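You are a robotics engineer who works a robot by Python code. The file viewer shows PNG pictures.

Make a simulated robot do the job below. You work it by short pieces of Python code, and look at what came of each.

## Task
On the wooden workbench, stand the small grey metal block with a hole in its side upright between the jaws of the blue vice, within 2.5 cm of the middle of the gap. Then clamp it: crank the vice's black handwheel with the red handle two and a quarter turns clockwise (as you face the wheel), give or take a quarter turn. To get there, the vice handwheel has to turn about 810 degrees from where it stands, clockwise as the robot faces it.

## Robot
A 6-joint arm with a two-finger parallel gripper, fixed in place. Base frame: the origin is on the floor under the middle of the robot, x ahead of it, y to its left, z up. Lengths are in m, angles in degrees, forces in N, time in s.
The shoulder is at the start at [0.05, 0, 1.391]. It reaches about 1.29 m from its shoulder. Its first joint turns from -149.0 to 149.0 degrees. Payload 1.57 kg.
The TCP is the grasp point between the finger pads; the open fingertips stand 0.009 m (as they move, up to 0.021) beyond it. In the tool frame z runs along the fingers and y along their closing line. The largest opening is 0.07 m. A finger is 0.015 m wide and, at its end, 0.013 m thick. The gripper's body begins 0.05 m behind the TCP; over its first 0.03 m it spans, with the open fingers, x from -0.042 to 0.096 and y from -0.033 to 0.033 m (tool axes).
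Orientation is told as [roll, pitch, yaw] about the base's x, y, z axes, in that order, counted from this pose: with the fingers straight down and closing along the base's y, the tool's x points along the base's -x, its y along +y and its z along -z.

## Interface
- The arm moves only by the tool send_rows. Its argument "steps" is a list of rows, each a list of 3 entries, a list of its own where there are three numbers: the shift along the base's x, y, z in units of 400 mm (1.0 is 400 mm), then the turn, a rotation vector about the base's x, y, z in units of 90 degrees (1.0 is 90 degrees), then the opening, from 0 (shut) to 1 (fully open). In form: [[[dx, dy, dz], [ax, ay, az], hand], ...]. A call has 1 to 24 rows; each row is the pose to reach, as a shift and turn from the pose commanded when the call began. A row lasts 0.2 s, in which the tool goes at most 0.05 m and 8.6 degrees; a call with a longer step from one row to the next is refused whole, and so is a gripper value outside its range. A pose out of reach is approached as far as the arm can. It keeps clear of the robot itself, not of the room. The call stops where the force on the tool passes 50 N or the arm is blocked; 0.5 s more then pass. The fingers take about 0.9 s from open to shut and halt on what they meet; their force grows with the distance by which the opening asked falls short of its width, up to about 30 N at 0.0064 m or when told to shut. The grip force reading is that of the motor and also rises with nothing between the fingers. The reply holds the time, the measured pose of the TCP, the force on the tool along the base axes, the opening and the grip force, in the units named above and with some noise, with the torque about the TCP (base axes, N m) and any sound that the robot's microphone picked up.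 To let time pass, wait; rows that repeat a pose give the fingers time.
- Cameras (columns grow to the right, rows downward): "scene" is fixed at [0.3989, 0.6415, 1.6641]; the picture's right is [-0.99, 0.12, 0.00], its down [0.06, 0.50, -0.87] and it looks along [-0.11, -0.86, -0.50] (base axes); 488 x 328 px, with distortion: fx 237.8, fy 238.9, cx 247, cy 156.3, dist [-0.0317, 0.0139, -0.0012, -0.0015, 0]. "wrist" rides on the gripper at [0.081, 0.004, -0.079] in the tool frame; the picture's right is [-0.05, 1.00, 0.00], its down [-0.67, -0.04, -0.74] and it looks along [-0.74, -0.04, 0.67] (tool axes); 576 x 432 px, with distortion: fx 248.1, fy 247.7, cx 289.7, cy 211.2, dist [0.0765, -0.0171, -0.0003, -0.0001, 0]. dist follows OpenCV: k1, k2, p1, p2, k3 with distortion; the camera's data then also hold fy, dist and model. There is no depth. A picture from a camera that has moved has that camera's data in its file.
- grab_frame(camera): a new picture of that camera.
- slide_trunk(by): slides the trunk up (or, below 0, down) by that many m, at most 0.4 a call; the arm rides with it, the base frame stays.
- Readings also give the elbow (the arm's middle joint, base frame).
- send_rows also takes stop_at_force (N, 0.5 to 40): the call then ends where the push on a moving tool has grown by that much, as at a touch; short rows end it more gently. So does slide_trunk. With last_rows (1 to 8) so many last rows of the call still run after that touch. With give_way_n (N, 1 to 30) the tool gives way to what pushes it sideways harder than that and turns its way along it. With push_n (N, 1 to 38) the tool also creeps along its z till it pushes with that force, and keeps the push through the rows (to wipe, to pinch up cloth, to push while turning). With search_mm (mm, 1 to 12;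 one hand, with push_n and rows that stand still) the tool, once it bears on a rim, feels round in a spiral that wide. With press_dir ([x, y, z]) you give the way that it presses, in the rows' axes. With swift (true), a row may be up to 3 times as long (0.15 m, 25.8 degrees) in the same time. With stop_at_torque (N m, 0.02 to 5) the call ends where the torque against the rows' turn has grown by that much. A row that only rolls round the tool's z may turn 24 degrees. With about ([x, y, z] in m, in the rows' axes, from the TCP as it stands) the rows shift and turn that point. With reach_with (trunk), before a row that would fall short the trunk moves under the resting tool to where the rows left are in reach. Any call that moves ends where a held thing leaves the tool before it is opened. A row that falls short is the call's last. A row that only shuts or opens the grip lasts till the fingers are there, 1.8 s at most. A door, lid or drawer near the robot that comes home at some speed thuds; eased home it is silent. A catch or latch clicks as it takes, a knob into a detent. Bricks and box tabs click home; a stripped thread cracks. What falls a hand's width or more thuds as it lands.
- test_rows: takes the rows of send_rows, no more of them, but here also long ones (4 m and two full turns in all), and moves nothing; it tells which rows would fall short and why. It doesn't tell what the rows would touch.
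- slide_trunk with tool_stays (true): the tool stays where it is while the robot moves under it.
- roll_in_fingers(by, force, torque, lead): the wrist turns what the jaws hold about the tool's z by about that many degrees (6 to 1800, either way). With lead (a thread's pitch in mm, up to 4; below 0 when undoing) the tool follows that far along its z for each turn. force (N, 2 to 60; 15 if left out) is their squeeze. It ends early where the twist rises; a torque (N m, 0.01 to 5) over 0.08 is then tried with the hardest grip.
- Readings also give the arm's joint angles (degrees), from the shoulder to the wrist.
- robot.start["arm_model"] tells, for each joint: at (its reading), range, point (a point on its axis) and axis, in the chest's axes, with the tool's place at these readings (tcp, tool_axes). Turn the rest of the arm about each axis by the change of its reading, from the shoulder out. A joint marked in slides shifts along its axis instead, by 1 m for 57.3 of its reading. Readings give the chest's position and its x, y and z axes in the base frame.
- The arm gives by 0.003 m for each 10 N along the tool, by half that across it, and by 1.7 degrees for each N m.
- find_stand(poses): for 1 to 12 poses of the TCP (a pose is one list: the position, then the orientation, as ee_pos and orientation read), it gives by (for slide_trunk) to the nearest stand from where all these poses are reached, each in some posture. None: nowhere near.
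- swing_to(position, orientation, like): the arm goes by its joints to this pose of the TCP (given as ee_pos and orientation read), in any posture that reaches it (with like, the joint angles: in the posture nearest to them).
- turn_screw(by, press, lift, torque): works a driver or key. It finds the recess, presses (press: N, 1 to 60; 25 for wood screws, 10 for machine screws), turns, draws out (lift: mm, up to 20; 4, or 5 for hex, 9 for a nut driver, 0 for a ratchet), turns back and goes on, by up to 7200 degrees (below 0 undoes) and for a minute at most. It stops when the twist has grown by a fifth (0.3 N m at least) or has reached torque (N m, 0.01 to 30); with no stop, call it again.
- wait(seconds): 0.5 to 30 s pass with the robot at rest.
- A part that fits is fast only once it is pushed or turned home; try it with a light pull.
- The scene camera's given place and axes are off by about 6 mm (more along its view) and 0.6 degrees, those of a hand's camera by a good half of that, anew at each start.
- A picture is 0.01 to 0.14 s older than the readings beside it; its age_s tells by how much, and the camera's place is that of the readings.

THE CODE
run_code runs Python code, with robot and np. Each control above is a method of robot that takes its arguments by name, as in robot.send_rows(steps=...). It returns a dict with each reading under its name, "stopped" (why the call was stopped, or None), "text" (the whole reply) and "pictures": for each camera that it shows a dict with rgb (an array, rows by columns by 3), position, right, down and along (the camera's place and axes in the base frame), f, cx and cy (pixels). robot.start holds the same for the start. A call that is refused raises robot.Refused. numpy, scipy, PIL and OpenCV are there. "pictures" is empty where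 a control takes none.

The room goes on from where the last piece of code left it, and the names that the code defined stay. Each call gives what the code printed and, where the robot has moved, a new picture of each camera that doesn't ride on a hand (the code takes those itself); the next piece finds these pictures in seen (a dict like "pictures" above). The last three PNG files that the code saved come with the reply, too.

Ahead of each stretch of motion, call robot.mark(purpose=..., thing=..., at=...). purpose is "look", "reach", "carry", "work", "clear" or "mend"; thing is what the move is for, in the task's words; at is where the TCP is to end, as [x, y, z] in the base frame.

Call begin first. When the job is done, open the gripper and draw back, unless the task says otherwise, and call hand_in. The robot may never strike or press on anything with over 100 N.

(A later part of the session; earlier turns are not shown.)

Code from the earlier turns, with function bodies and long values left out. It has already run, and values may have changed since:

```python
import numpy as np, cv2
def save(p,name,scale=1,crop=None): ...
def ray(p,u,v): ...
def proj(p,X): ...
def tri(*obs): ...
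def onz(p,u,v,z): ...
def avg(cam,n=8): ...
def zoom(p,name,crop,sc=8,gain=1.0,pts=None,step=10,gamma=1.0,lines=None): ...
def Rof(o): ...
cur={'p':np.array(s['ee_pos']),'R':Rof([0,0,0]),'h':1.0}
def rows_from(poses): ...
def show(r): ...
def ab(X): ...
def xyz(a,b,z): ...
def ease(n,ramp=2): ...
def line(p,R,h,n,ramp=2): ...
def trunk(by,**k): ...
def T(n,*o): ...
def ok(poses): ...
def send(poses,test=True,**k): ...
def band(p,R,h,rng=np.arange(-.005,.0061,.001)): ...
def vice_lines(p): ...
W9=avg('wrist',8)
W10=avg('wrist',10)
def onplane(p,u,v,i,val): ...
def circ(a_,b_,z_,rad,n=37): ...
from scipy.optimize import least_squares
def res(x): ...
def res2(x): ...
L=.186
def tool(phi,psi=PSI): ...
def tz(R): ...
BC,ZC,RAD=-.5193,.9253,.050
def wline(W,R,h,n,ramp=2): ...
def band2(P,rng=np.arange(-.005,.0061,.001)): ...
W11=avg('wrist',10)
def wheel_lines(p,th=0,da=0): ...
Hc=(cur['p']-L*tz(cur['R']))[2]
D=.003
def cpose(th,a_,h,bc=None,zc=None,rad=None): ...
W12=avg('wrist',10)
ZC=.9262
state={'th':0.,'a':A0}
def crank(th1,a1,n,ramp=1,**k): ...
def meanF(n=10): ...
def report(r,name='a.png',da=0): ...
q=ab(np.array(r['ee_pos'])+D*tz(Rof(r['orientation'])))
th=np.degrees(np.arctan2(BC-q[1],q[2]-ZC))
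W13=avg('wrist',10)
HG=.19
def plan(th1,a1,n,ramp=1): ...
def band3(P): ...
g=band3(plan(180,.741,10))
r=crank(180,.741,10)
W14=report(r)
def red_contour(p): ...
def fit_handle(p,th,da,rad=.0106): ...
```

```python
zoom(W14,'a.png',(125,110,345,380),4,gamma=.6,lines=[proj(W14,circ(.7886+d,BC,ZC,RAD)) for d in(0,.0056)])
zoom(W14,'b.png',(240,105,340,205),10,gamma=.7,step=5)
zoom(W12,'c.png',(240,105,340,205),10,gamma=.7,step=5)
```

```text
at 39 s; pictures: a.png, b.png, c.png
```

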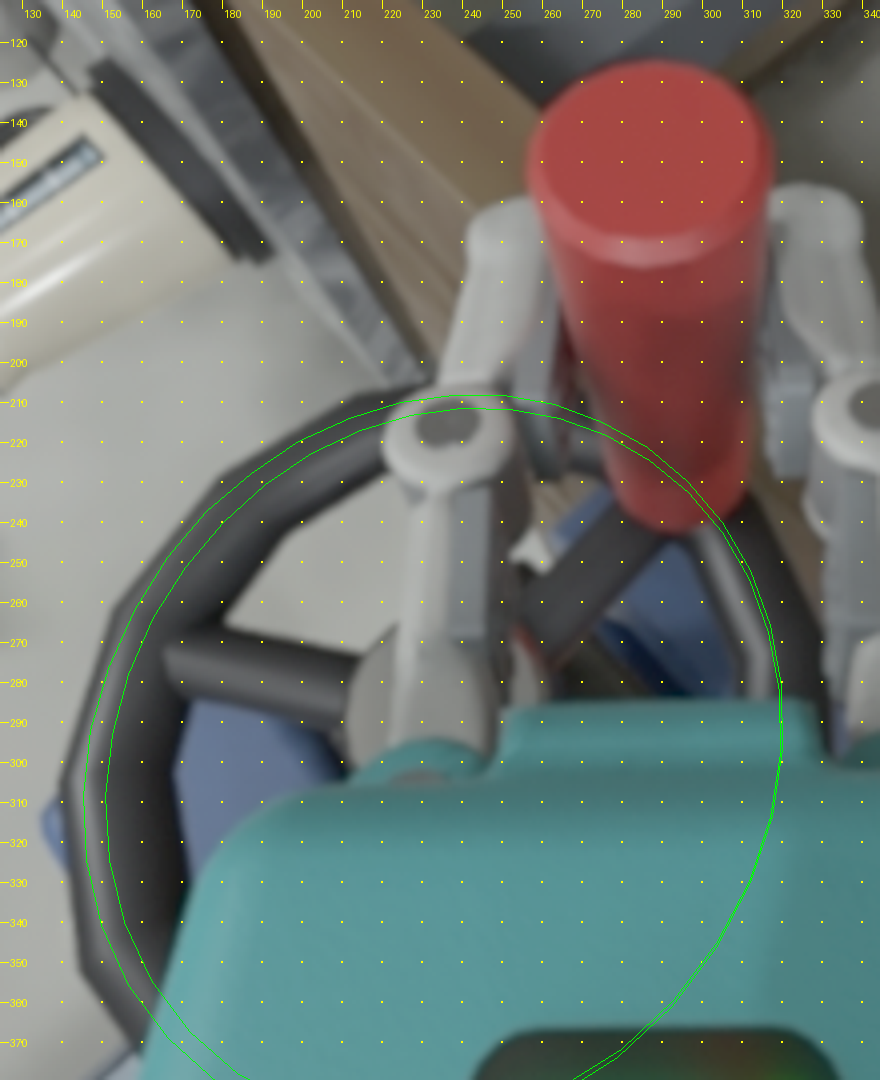

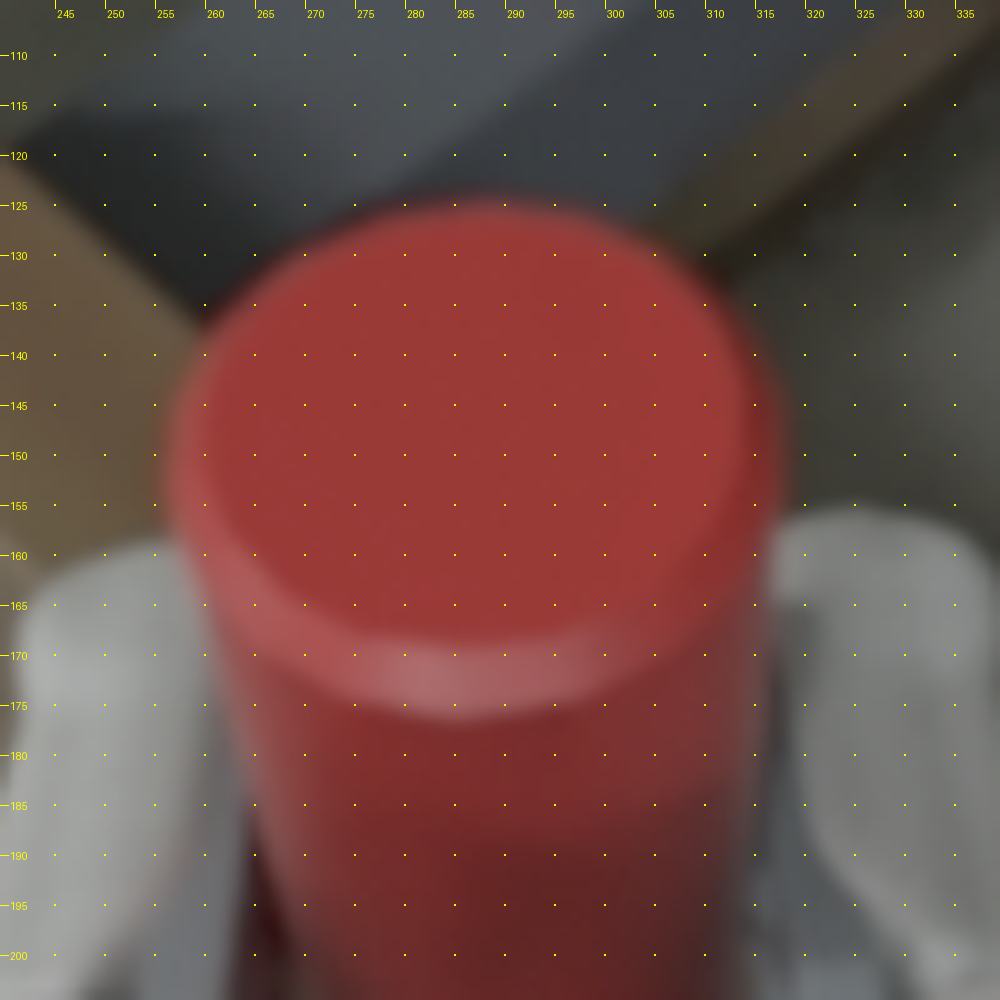

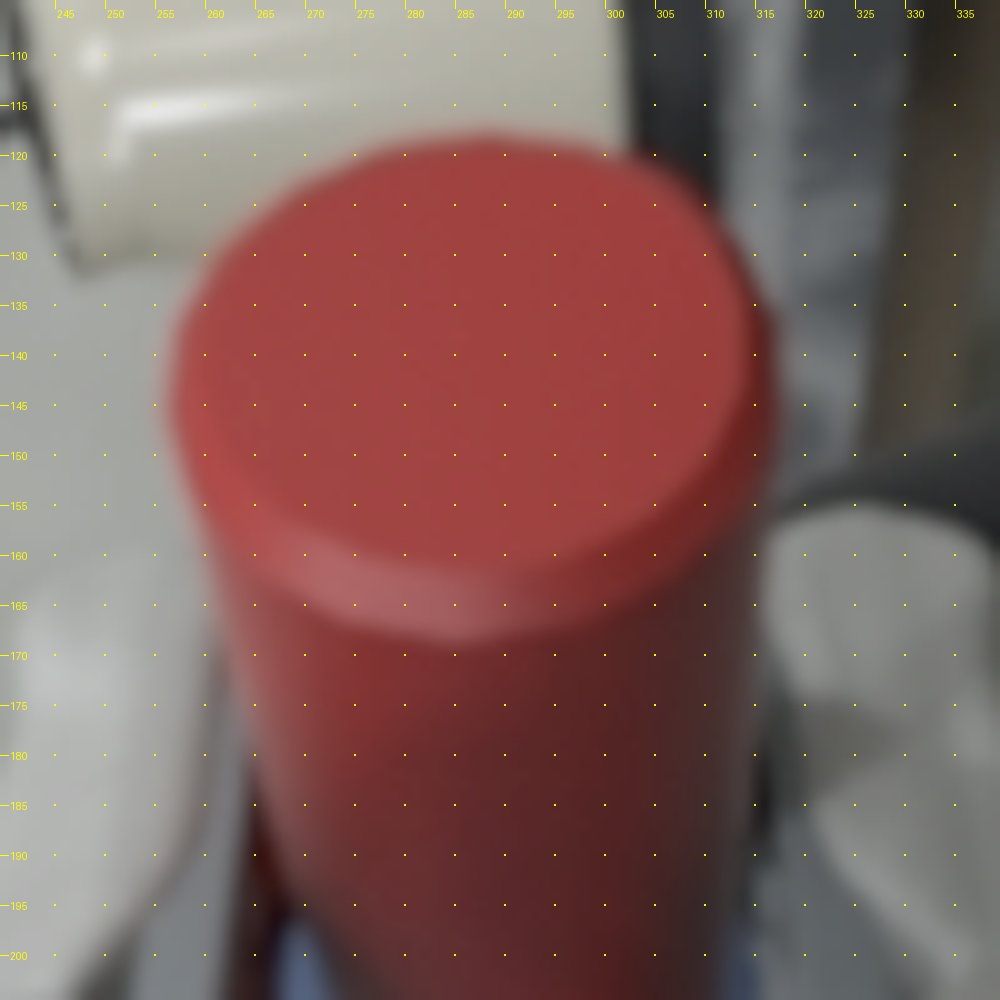

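```python
ZC=.9263
r=crank(360,.748,13)
W15=report(r,da=.011)
```

```text
time: 41.9
ee_pos: [0.1666, -0.889, 0.9757]
orientation: [-83.6, -1.9, -27.2]
wrist_force: [6.5, 8.5, -4.1]
ft_torque: [0.2, -0.28, -0.03]
finger_gap: 0.0207
gripper_force: 30.5
joint angles: [74.5, 0.0, 7.8, 7.8, -80.4, -42.8, -5.0]
elbow: [0.2212, -0.6295, 0.9949]
joints allow a turn about the tool's z of: [170.0, -160.0]
trunk travel left (down, up): [-0.491, 0.479]
chest position: [-0.0004, 0.0, 0.9954]
chest axes: [[1.0, 0.0, -0.0006], [0.0, 1.0, -0.0003], [0.0006, 0.0003, 1.0]]
tcp [ 0.7464 -0.5108  0.9757] cmd [ 0.7471 -0.5165  0.9766] F [-1.4142 10.6066 -4.1   ] T [ 0.3394 -0.0566 -0.03  ]
at 42 s; pictures: scene, a.png
```

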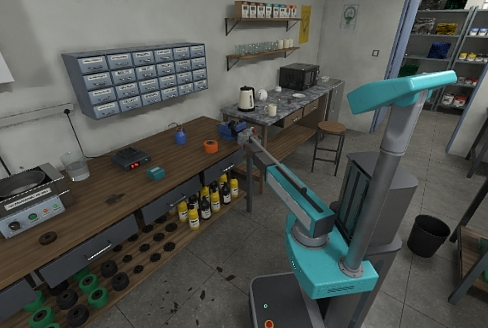

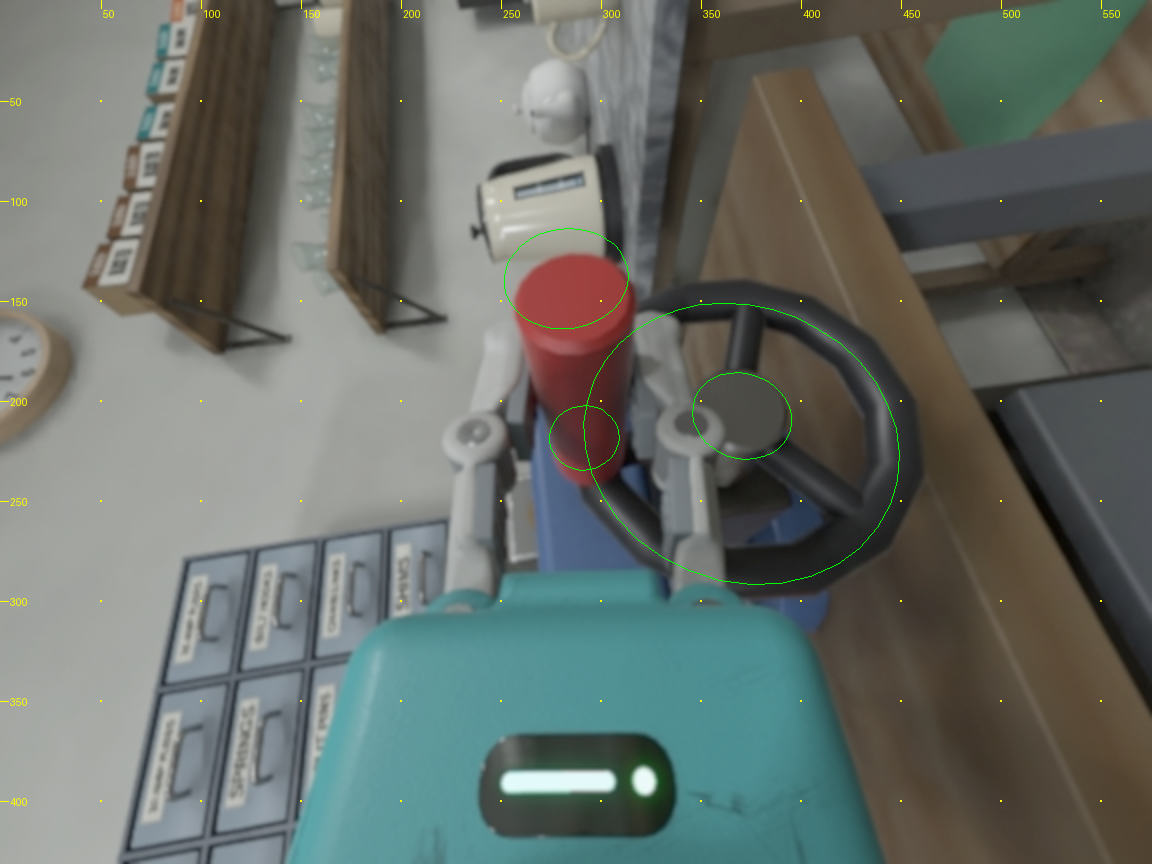

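```python
r=crank(700,.7603,24)
W16=report(r,da=.023)
```

```text
time: 47.2
ee_pos: [0.1865, -0.8887, 0.9714]
orientation: [-82.6, -2.3, -27.1]
wrist_force: [3.3, 6.0, -14.5]
ft_torque: [0.26, -0.27, -0.03]
finger_gap: 0.021
gripper_force: 30.3
joint angles: [73.2, 0.0, 7.9, 7.9, -79.4, -44.1, -5.4]
elbow: [0.2396, -0.6259, 0.9957]
joints allow a turn about the tool's z of: [170.0, -160.0]
trunk travel left (down, up): [-0.491, 0.479]
chest position: [0.0009, -0.001, 0.9943]
chest axes: [[1.0, 0.0, -0.0006], [0.0, 1.0, 0.0009], [0.0006, -0.0009, 1.0]]
tcp [ 0.7603 -0.4965  0.9714] cmd [ 0.7594 -0.4994  0.9736] F [ -1.9092   6.5761 -14.5   ] T [ 0.3748 -0.0071 -0.03  ]
at 47 s; pictures: scene, a.png
```

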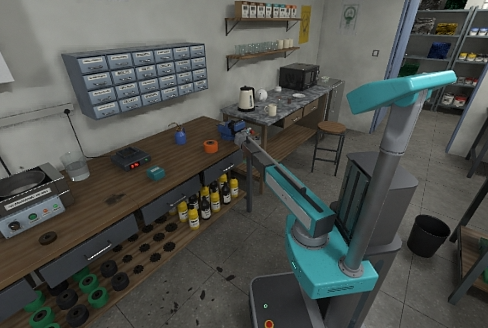

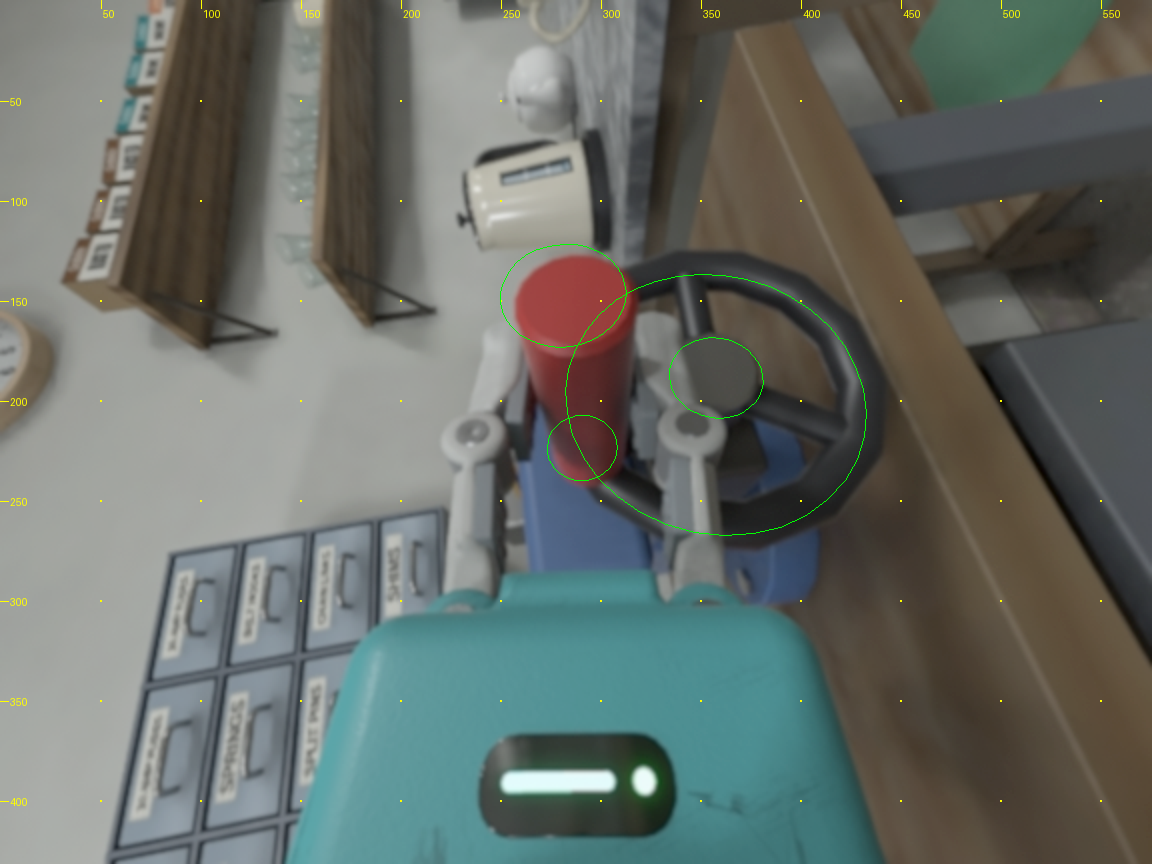

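```python
def angle(r):
    q=ab(np.array(r['ee_pos'])+D*tz(Rof(r['orientation']))); t=np.arctan2(BC-q[1],q[2]-ZC); F=ab(np.array(r['wrist_force']))
    print('angle',np.degrees(t),'rad',np.hypot(BC-q[1],q[2]-ZC),'a',q[0],'resist',F[1]*np.cos(t)+F[2]*np.sin(t),'radial',-F[1]*np.sin(t)+F[2]*np.cos(t)); return np.degrees(t),q[0]
try: r=crank(815,.7641,12,stop_at_force=30)
except RuntimeError as e:
    t,a_=angle(r); state.update(th=720+t,a=a_)
angle(r)
W17=report(r,da=.026)
```

```text
time: 50.1
ee_pos: [0.1496, -0.9237, 0.9694]
orientation: [-81.4, -2.6, -26.9]
wrist_force: [-3.6, -9.9, 22.9]
ft_torque: [0.17, -0.23, -0.12]
finger_gap: 0.0204
gripper_force: 29.6
joint angles: [76.4, 0.0, 8.7, 8.7, -76.8, -40.9, -7.5]
elbow: [0.2086, -0.662, 0.994]
joints allow a turn about the tool's z of: [170.0, -160.0]
trunk travel left (down, up): [-0.491, 0.479]
chest position: [-0.0009, 0.0001, 0.9952]
chest axes: [[1.0, 0.0, 0.0009], [0.0, 1.0, -0.0013], [-0.0009, 0.0013, 1.0]]
stopped in row 7: the force on the tool changed by as much as was asked; the commanded pose now lies on the row's line, as far along as the tool got
angle 35.90857384473185 rad 0.05265961005830787 a 0.7598786012539588 resist 5.698930221280779 radial 24.146577279874936
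angle 35.90857384473185 rad 0.05265961005830787 a 0.7598786012539588 resist 5.698930221280779 radial 24.146577279874936
tcp [ 0.7589 -0.5474  0.9694] cmd [ 0.7589 -0.5474  0.9694] F [ 4.4548 -9.5459 22.9   ] T [ 0.2828 -0.0424 -0.12  ]
at 50 s; pictures: scene, a.png
```

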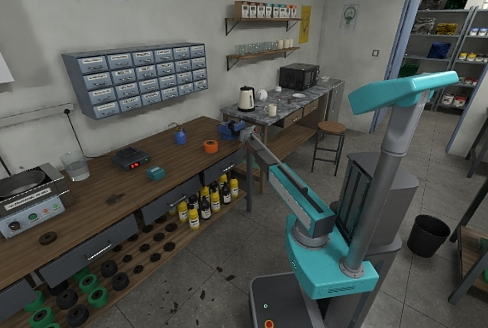

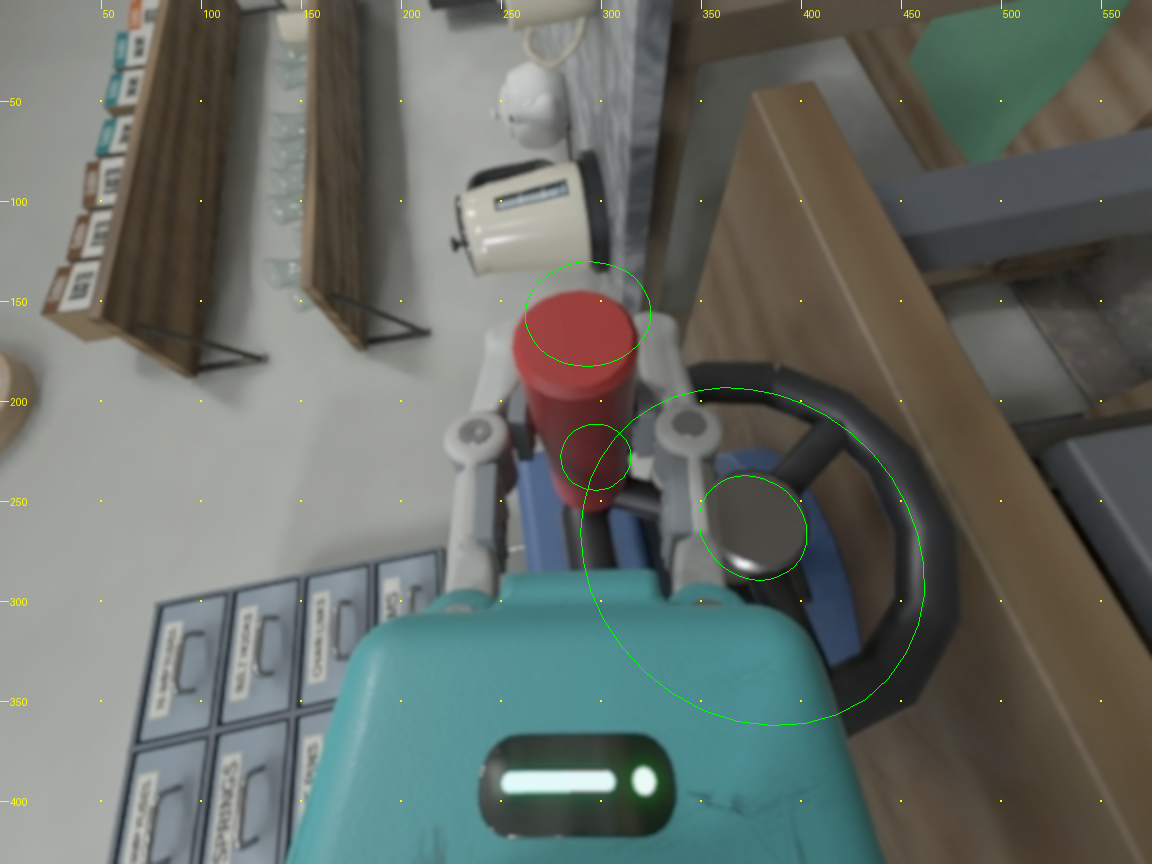

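```python
state.update(th=756.7,a=.7622); cur['p'],cur['R'],_=cpose(756.7,.7622,HG)
try: r=crank(815,.7632,22,ramp=0,stop_at_force=18)
except RuntimeError as e:
    print(e); t,a_=angle(r); state.update(th=720+t,a=a_)
angle(r)
W18=report(r,da=.026)
```

```text
time: 51.3
ee_pos: [0.1454, -0.9299, 0.9644]
orientation: [-80.0, -3.0, -27.0]
wrist_force: [-8.6, -5.8, 29.9]
ft_torque: [0.27, -0.35, -0.05]
finger_gap: 0.0211
gripper_force: 29.5
joint angles: [76.9, 0.0, 8.8, 8.8, -74.5, -40.6, -9.0]
elbow: [0.2073, -0.6703, 0.9962]
joints allow a turn about the tool's z of: [180.0, -160.0]
trunk travel left (down, up): [-0.491, 0.479]
chest position: [-0.0009, 0.003, 0.996]
chest axes: [[1.0, 0.0, 0.0012], [0.0, 1.0, -0.0021], [-0.0012, 0.0021, 1.0]]
stopped in row 3: the force on the tool changed by as much as was asked; the commanded pose now lies on the row's line, as far along as the tool got
stopped or short
angle 45.488925154330516 rad 0.05360519782806287 a 0.7612908185342812 resist 14.183838708756518 radial 28.222486061365686
angle 45.488925154330516 rad 0.05360519782806287 a 0.7612908185342812 resist 14.183838708756518 radial 28.222486061365686
tcp [ 0.7604 -0.5547  0.9644] cmd [ 0.7604 -0.5547  0.9644] F [ -1.9799 -10.1823  29.9   ] T [ 0.4384 -0.0566 -0.05  ]
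at 51 s; pictures: scene, a.png
```

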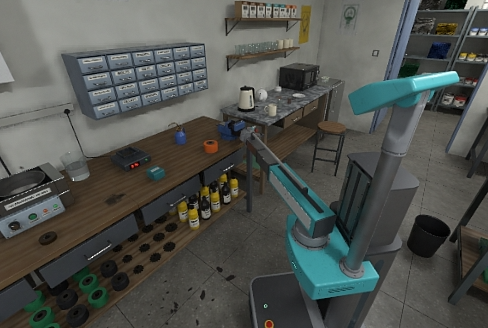

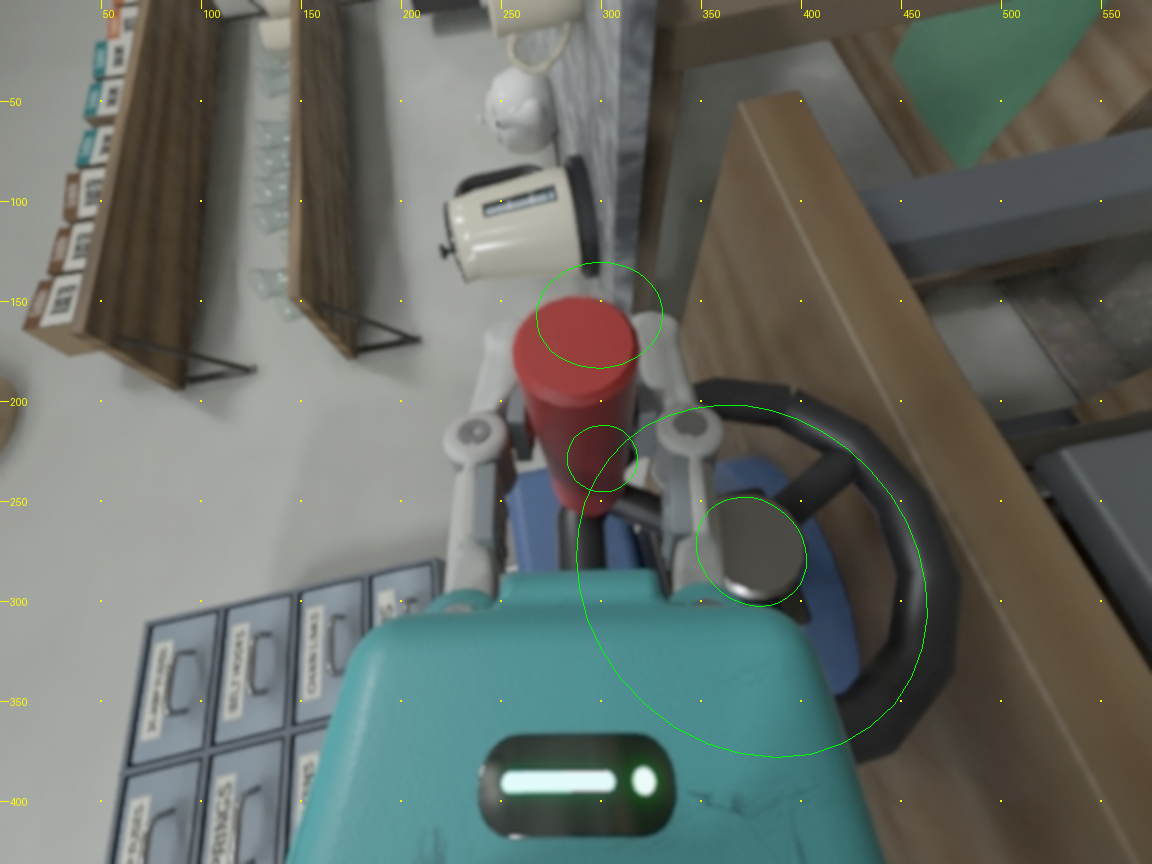

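```python
cur['p'],cur['R'],_=cpose(766,.7623,HG)
D=-.004
state.update(th=758.,a=.7603)
print(ab(cpose(758,.7603,HG)[0]))
r=crank(767,.7606,3,ramp=0); angle(r)
if np.linalg.norm(r['wrist_force'])<25:
    try: r=crank(815,.7622,16,ramp=0,stop_at_force=16)
    except RuntimeError as e:
        print(e); t,a_=angle(r); state.update(th=720+t,a=a_)
    angle(r)
W19=report(r,da=.027)
```

```text
[ 0.7615 -0.5538  0.9651]
time: 52.4
ee_pos: [0.1437, -0.9327, 0.9623]
orientation: [-79.4, -3.0, -27.0]
wrist_force: [-2.0, 1.6, 11.9]
ft_torque: [0.17, -0.23, -0.09]
finger_gap: 0.0211
gripper_force: 29.0
joint angles: [77.2, 0.0, 8.9, 8.9, -73.6, -40.4, -9.6]
elbow: [0.2043, -0.6718, 0.9959]
joints allow a turn about the tool's z of: [180.0, -160.0]
trunk travel left (down, up): [-0.491, 0.479]
chest position: [0.0004, 0.0015, 0.9958]
chest axes: [[1.0, 0.0, 0.0004], [0.0, 1.0, -0.0011], [-0.0004, 0.0011, 1.0]]
angle 43.51626240890932 rad 0.05065618118153469 a 0.7598781400493148 resist 7.98875756552511 radial 8.8243839761915
time: 54.8
ee_pos: [0.1305, -0.9457, 0.9423]
orientation: [-73.5, -5.0, -27.4]
wrist_force: [-6.3, 0.3, 0.1]
ft_torque: [0.04, -0.3, 0.03]
finger_gap: 0.0206
gripper_force: 28.2
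joint angles: [78.5, 0.0, 9.2, 9.2, -64.0, -40.4, -15.1]
elbow: [0.1919, -0.6884, 0.9946]
joints allow a turn about the tool's z of: [180.0, -150.0]
trunk travel left (down, up): [-0.491, 0.479]
chest position: [-0.0, 0.0003, 0.9946]
chest axes: [[1.0, 0.0, 0.0006], [0.0, 1.0, 0.0], [-0.0006, 0.0, 1.0]]
stopped in row 9: the force on the tool changed by as much as was asked; the commanded pose now lies on the row's line, as far along as the tool got
stopped or short
angle 72.24630013901422 rad 0.05618330220595516 a 0.75973426555777 resist -1.1984529907817278 radial 4.071082218389396
angle 72.24630013901422 rad 0.05618330220595516 a 0.75973426555777 resist -1.1984529907817278 radial 4.071082218389396
tcp [ 0.761  -0.5764  0.9423] cmd [ 0.761  -0.5764  0.9423] F [-4.6669 -4.2426  0.1   ] T [ 0.2404 -0.1838  0.03  ]
at 55 s; pictures: scene, a.png
```

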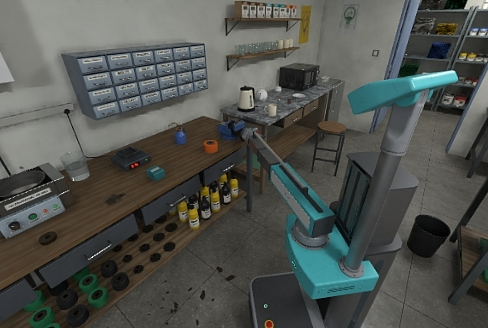

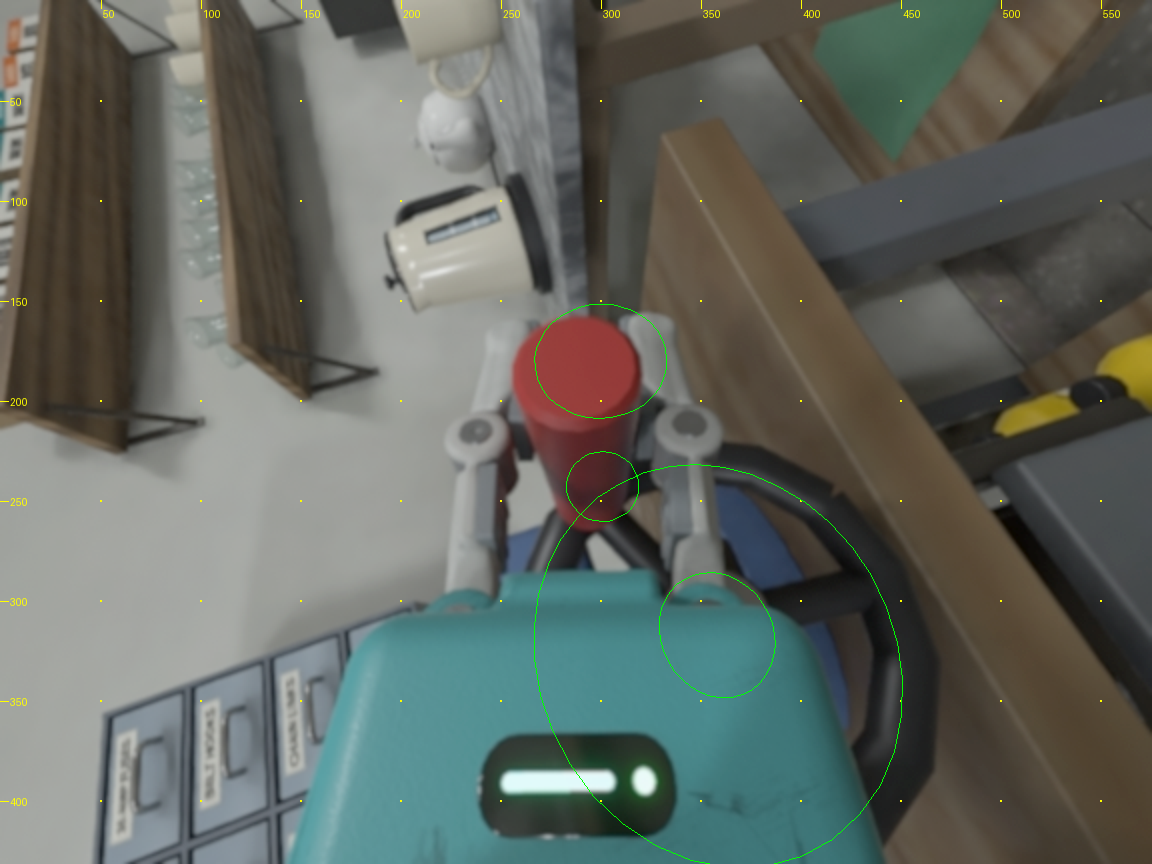

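```python
zoom(W19,'a.png',(215,130,365,290),6,gamma=.65)
S1=avg('scene',12); zoom(S1,'b.png',(208,105,268,150),20,gamma=.65,step=5)
for p,q,a_ in[(W12,(286.5,140),.704),(W19,(288,183),.7303)]:
    h=onplane(p,*q,0,a_); print(h,np.degrees(np.arctan2(BC-h[1],h[2]-ZC)),np.hypot(BC-h[1],h[2]-ZC))
print((xyz(.7595,h[1],h[2])-cur['p'])@tz(cur['R']),(cur['p']-L*tz(cur['R']))[2])
```

```text
[ 0.704  -0.5211  0.9761] 2.1021322702199656 0.049871026530132374
[ 0.7303 -0.5663  0.9458] 67.43834143763074 0.050896413506504
-0.010649184633100633 0.994925831986159
at 55 s; pictures: a.png, b.png
```

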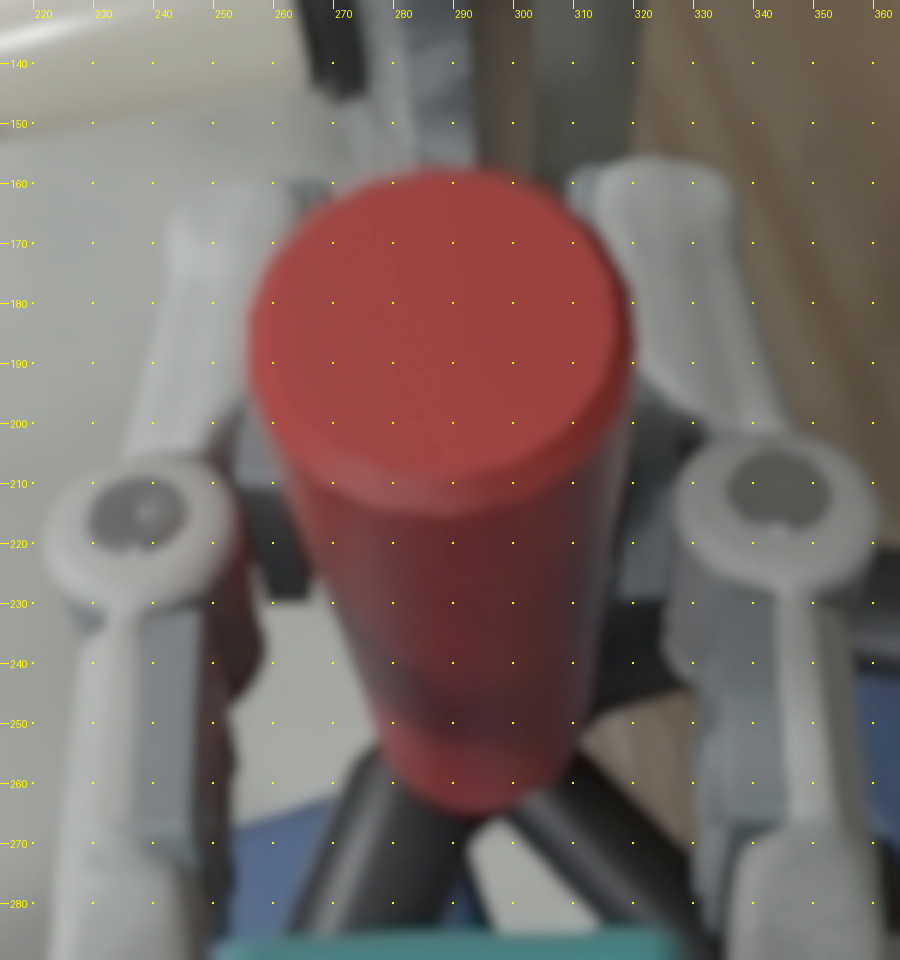

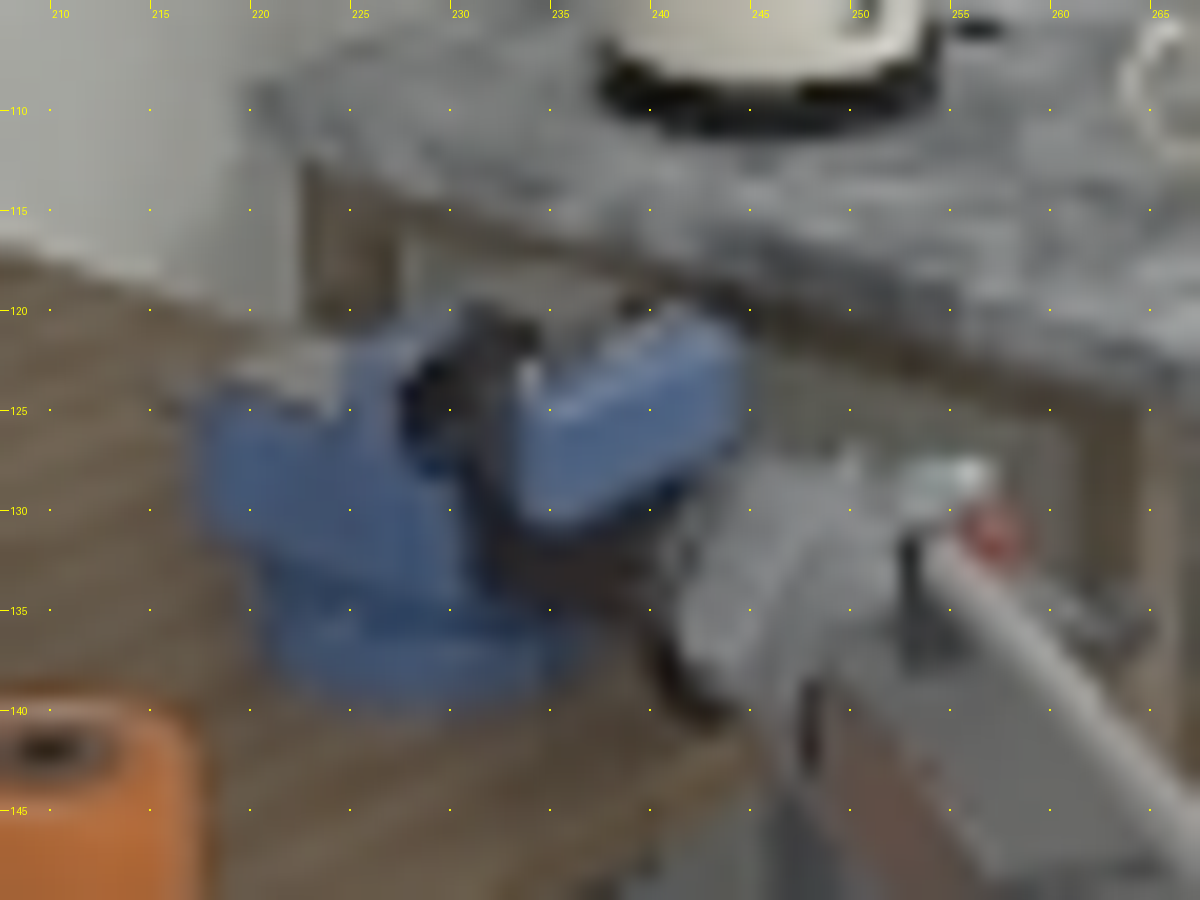

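```python
HG=.38
P=[(cur['p'],cur['R'],HG)]
for d in(-.004,.003):
    D=d; P.append(cpose(788,.762,HG))
r=send(P); angle(r); state.update(th=788.,a=.762)
try: r=crank(822,.7631,14,ramp=0,stop_at_force=24)
except RuntimeError as e:
    print(e); t,a_=angle(r); state.update(th=720+t,a=a_)
angle(r)
W20=report(r,da=.027)
```

```text
time: 56.8
ee_pos: [0.1426, -0.9355, 0.947]
orientation: [-74.8, -4.8, -27.7]
wrist_force: [0.2, 0.0, 0.0]
ft_torque: [-0.02, 0.02, 0.02]
finger_gap: 0.0268
gripper_force: 0.0
joint angles: [77.5, 0.0, 9.0, 9.0, -66.7, -41.4, -13.0]
elbow: [0.1999, -0.6773, 0.997]
joints allow a turn about the tool's z of: [180.0, -160.0]
trunk travel left (down, up): [-0.491, 0.479]
chest position: [0.0005, 0.0003, 0.9949]
chest axes: [[1.0, 0.0, 0.0], [0.0, 1.0, 0.0], [0.0, 0.0, 1.0]]
angle 65.70000005636611 rad 0.04839731760038303 a 0.7632555764816972 resist 0.05819691857826052 radial -0.12889188751816508
time: 60.0
ee_pos: [0.1409, -0.939, 0.919]
orientation: [-65.4, -8.0, -28.6]
wrist_force: [-3.4, -4.3, 3.4]
ft_torque: [-0.02, 0.01, -0.03]
finger_gap: 0.0277
gripper_force: 3.2
joint angles: [78.3, 0.0, 9.2, 9.2, -52.9, -43.1, -20.3]
elbow: [0.1942, -0.6885, 0.997]
joints allow a turn about the tool's z of: [190.0, -150.0]
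trunk travel left (down, up): [-0.491, 0.479]
chest position: [0.0001, 0.0003, 0.9949]
chest axes: [[1.0, 0.0, 0.0004], [0.0, 1.0, 0.0], [-0.0004, 0.0, 1.0]]
angle 100.165460308312 rad 0.04836886400441557 a 0.764541491966982 resist 4.307574085967524 radial 4.75918117893205
tcp [ 0.7636 -0.5643  0.919 ] cmd [ 0.7622 -0.5656  0.9172] F [ 0.6364 -5.4447  3.4   ] T [-0.0212 -0.0071 -0.03  ]
at 60 s; pictures: scene, a.png
```

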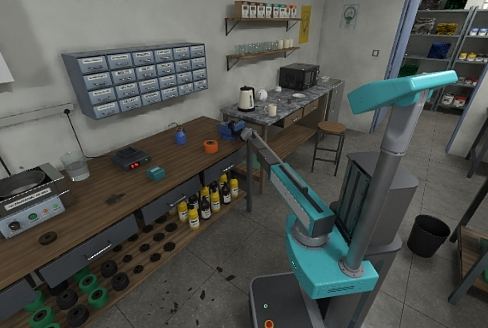

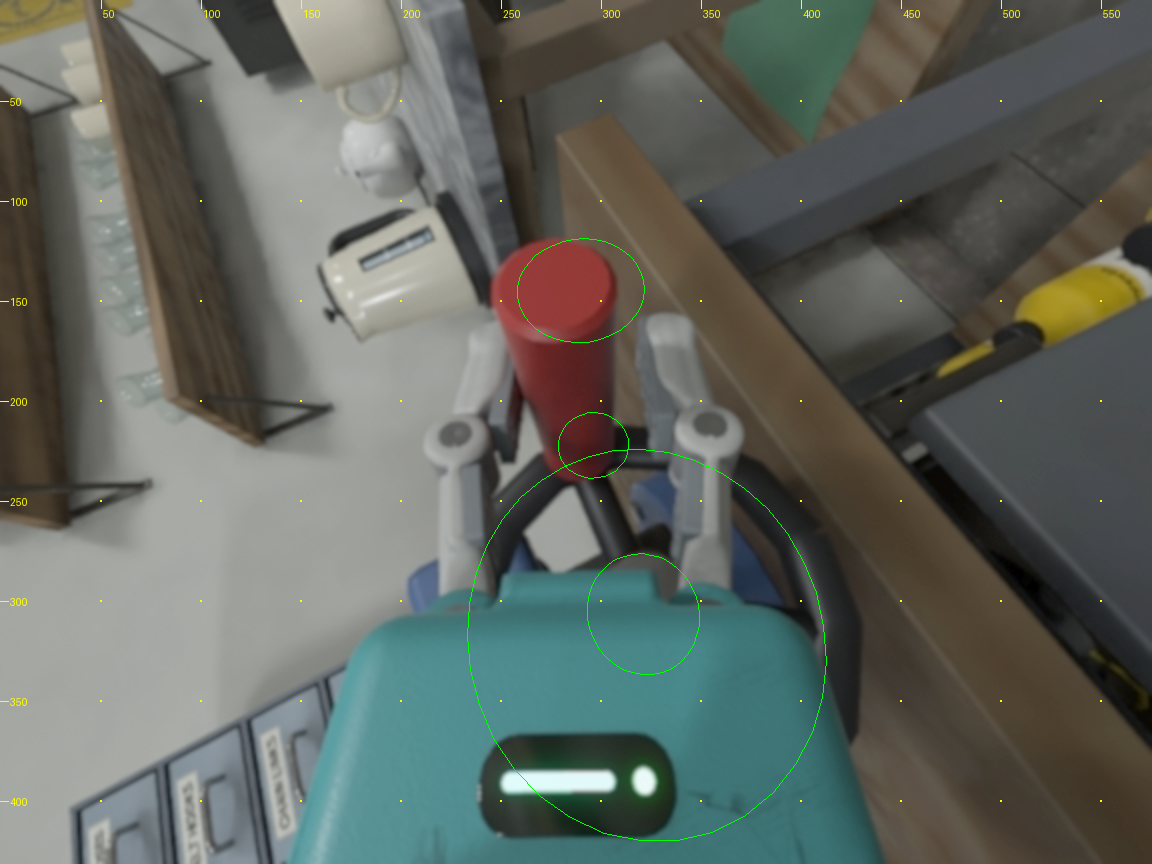

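```python
from scipy.ndimage import map_coordinates, gaussian_filter, gaussian_filter1d
def rim_fit(p,th,da,show=None):
    # outer silhouette of a 12-sided ring of round bars
    img=np.log(p['rgb'].astype(float)+8); pts=[]
    for t in np.radians(np.arange(0,360,3)):
        rr=np.linspace(.051,.064,66)
        uv=proj(p,[xyz(.7886+da,BC-q*np.sin(t),ZC+q*np.cos(t)) for q in rr])
        u,v=uv[30]
        if (u<372 and v>150) or (v>292 and u<445) or u<325: continue
        pr=np.stack([map_coordinates(img[...,c],[uv[:,1],uv[:,0]],order=3) for c in range(3)],1)
        g=np.linalg.norm(gaussian_filter1d(pr,2,axis=0,order=1),axis=1); i=g.argmax()
        if 4<i<61: pts.append(uv[i])
    rays=[(ab(o),ab(d)) for o,d in(ray(p,*q) for q in pts)]
    def rs(x,tube):
        ang=np.radians(x[3]+np.arange(13)*30); V=np.stack([np.full(13,x[0]),x[1]-.05*np.sin(ang),x[2]+.05*np.cos(ang)],1)
        C=np.vstack([np.linspace(V[i],V[i+1],150) for i in range(12)])
        return np.array([np.linalg.norm(np.cross(C-o,d),axis=1).min()-tube for o,d in rays])*1000
    f=least_squares(rs,[.7886+da,BC,ZC,th%30+30],args=(.007,),loss='cauchy',f_scale=.2,diff_step=1e-4,x_scale=[.001,.001,.001,1])
    print(th,len(pts),f.x,np.median(abs(f.fun)).round(3))
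    if show: zoom(p,show,(260,80,500,400),4,gamma=.65,pts=pts)
for p,t,d,sh in[(W11,0,0,None),(W12,1,0,'a.png'),(W15,352,.011,None),(W16,695,.023,'b.png'),(W17,749,.025,None),(W18,758,.025,None)]: rim_fit(p,t,d,sh)
for nm,p,qs in[('W10',W10,[(156,68),(428,51.5)]),('W9',W9,[(108,118),(477,98.5)])]:
    print(nm,[ab(onz(p,*q,1.0)) for q in qs])
zoom(W10,'c.png',(195,50,395,230),6,gamma=.65)
```

```text
0 58 [ 0.7885 -0.5209  0.9265 35.0639] 0.408
1 54 [ 0.7877 -0.5214  0.9267 36.8716] 0.288
352 58 [ 0.8005 -0.5221  0.9253 57.8314] 0.354
695 62 [ 0.8106 -0.5215  0.9268 36.8734] 0.409
749 44 [ 0.7367 -0.5274  0.9693 65.251 ] 1.505
758 44 [ 0.8139 -0.5217  0.923  43.3702] 0.373
W10 [array([ 0.8604, -0.5754,  1.    ]), array([ 0.86  , -0.4619,  1.    ])]
W9 [array([ 0.859 , -0.5746,  1.    ]), array([ 0.8587, -0.4618,  1.    ])]
at 60 s; pictures: a.png, b.png, c.png
```

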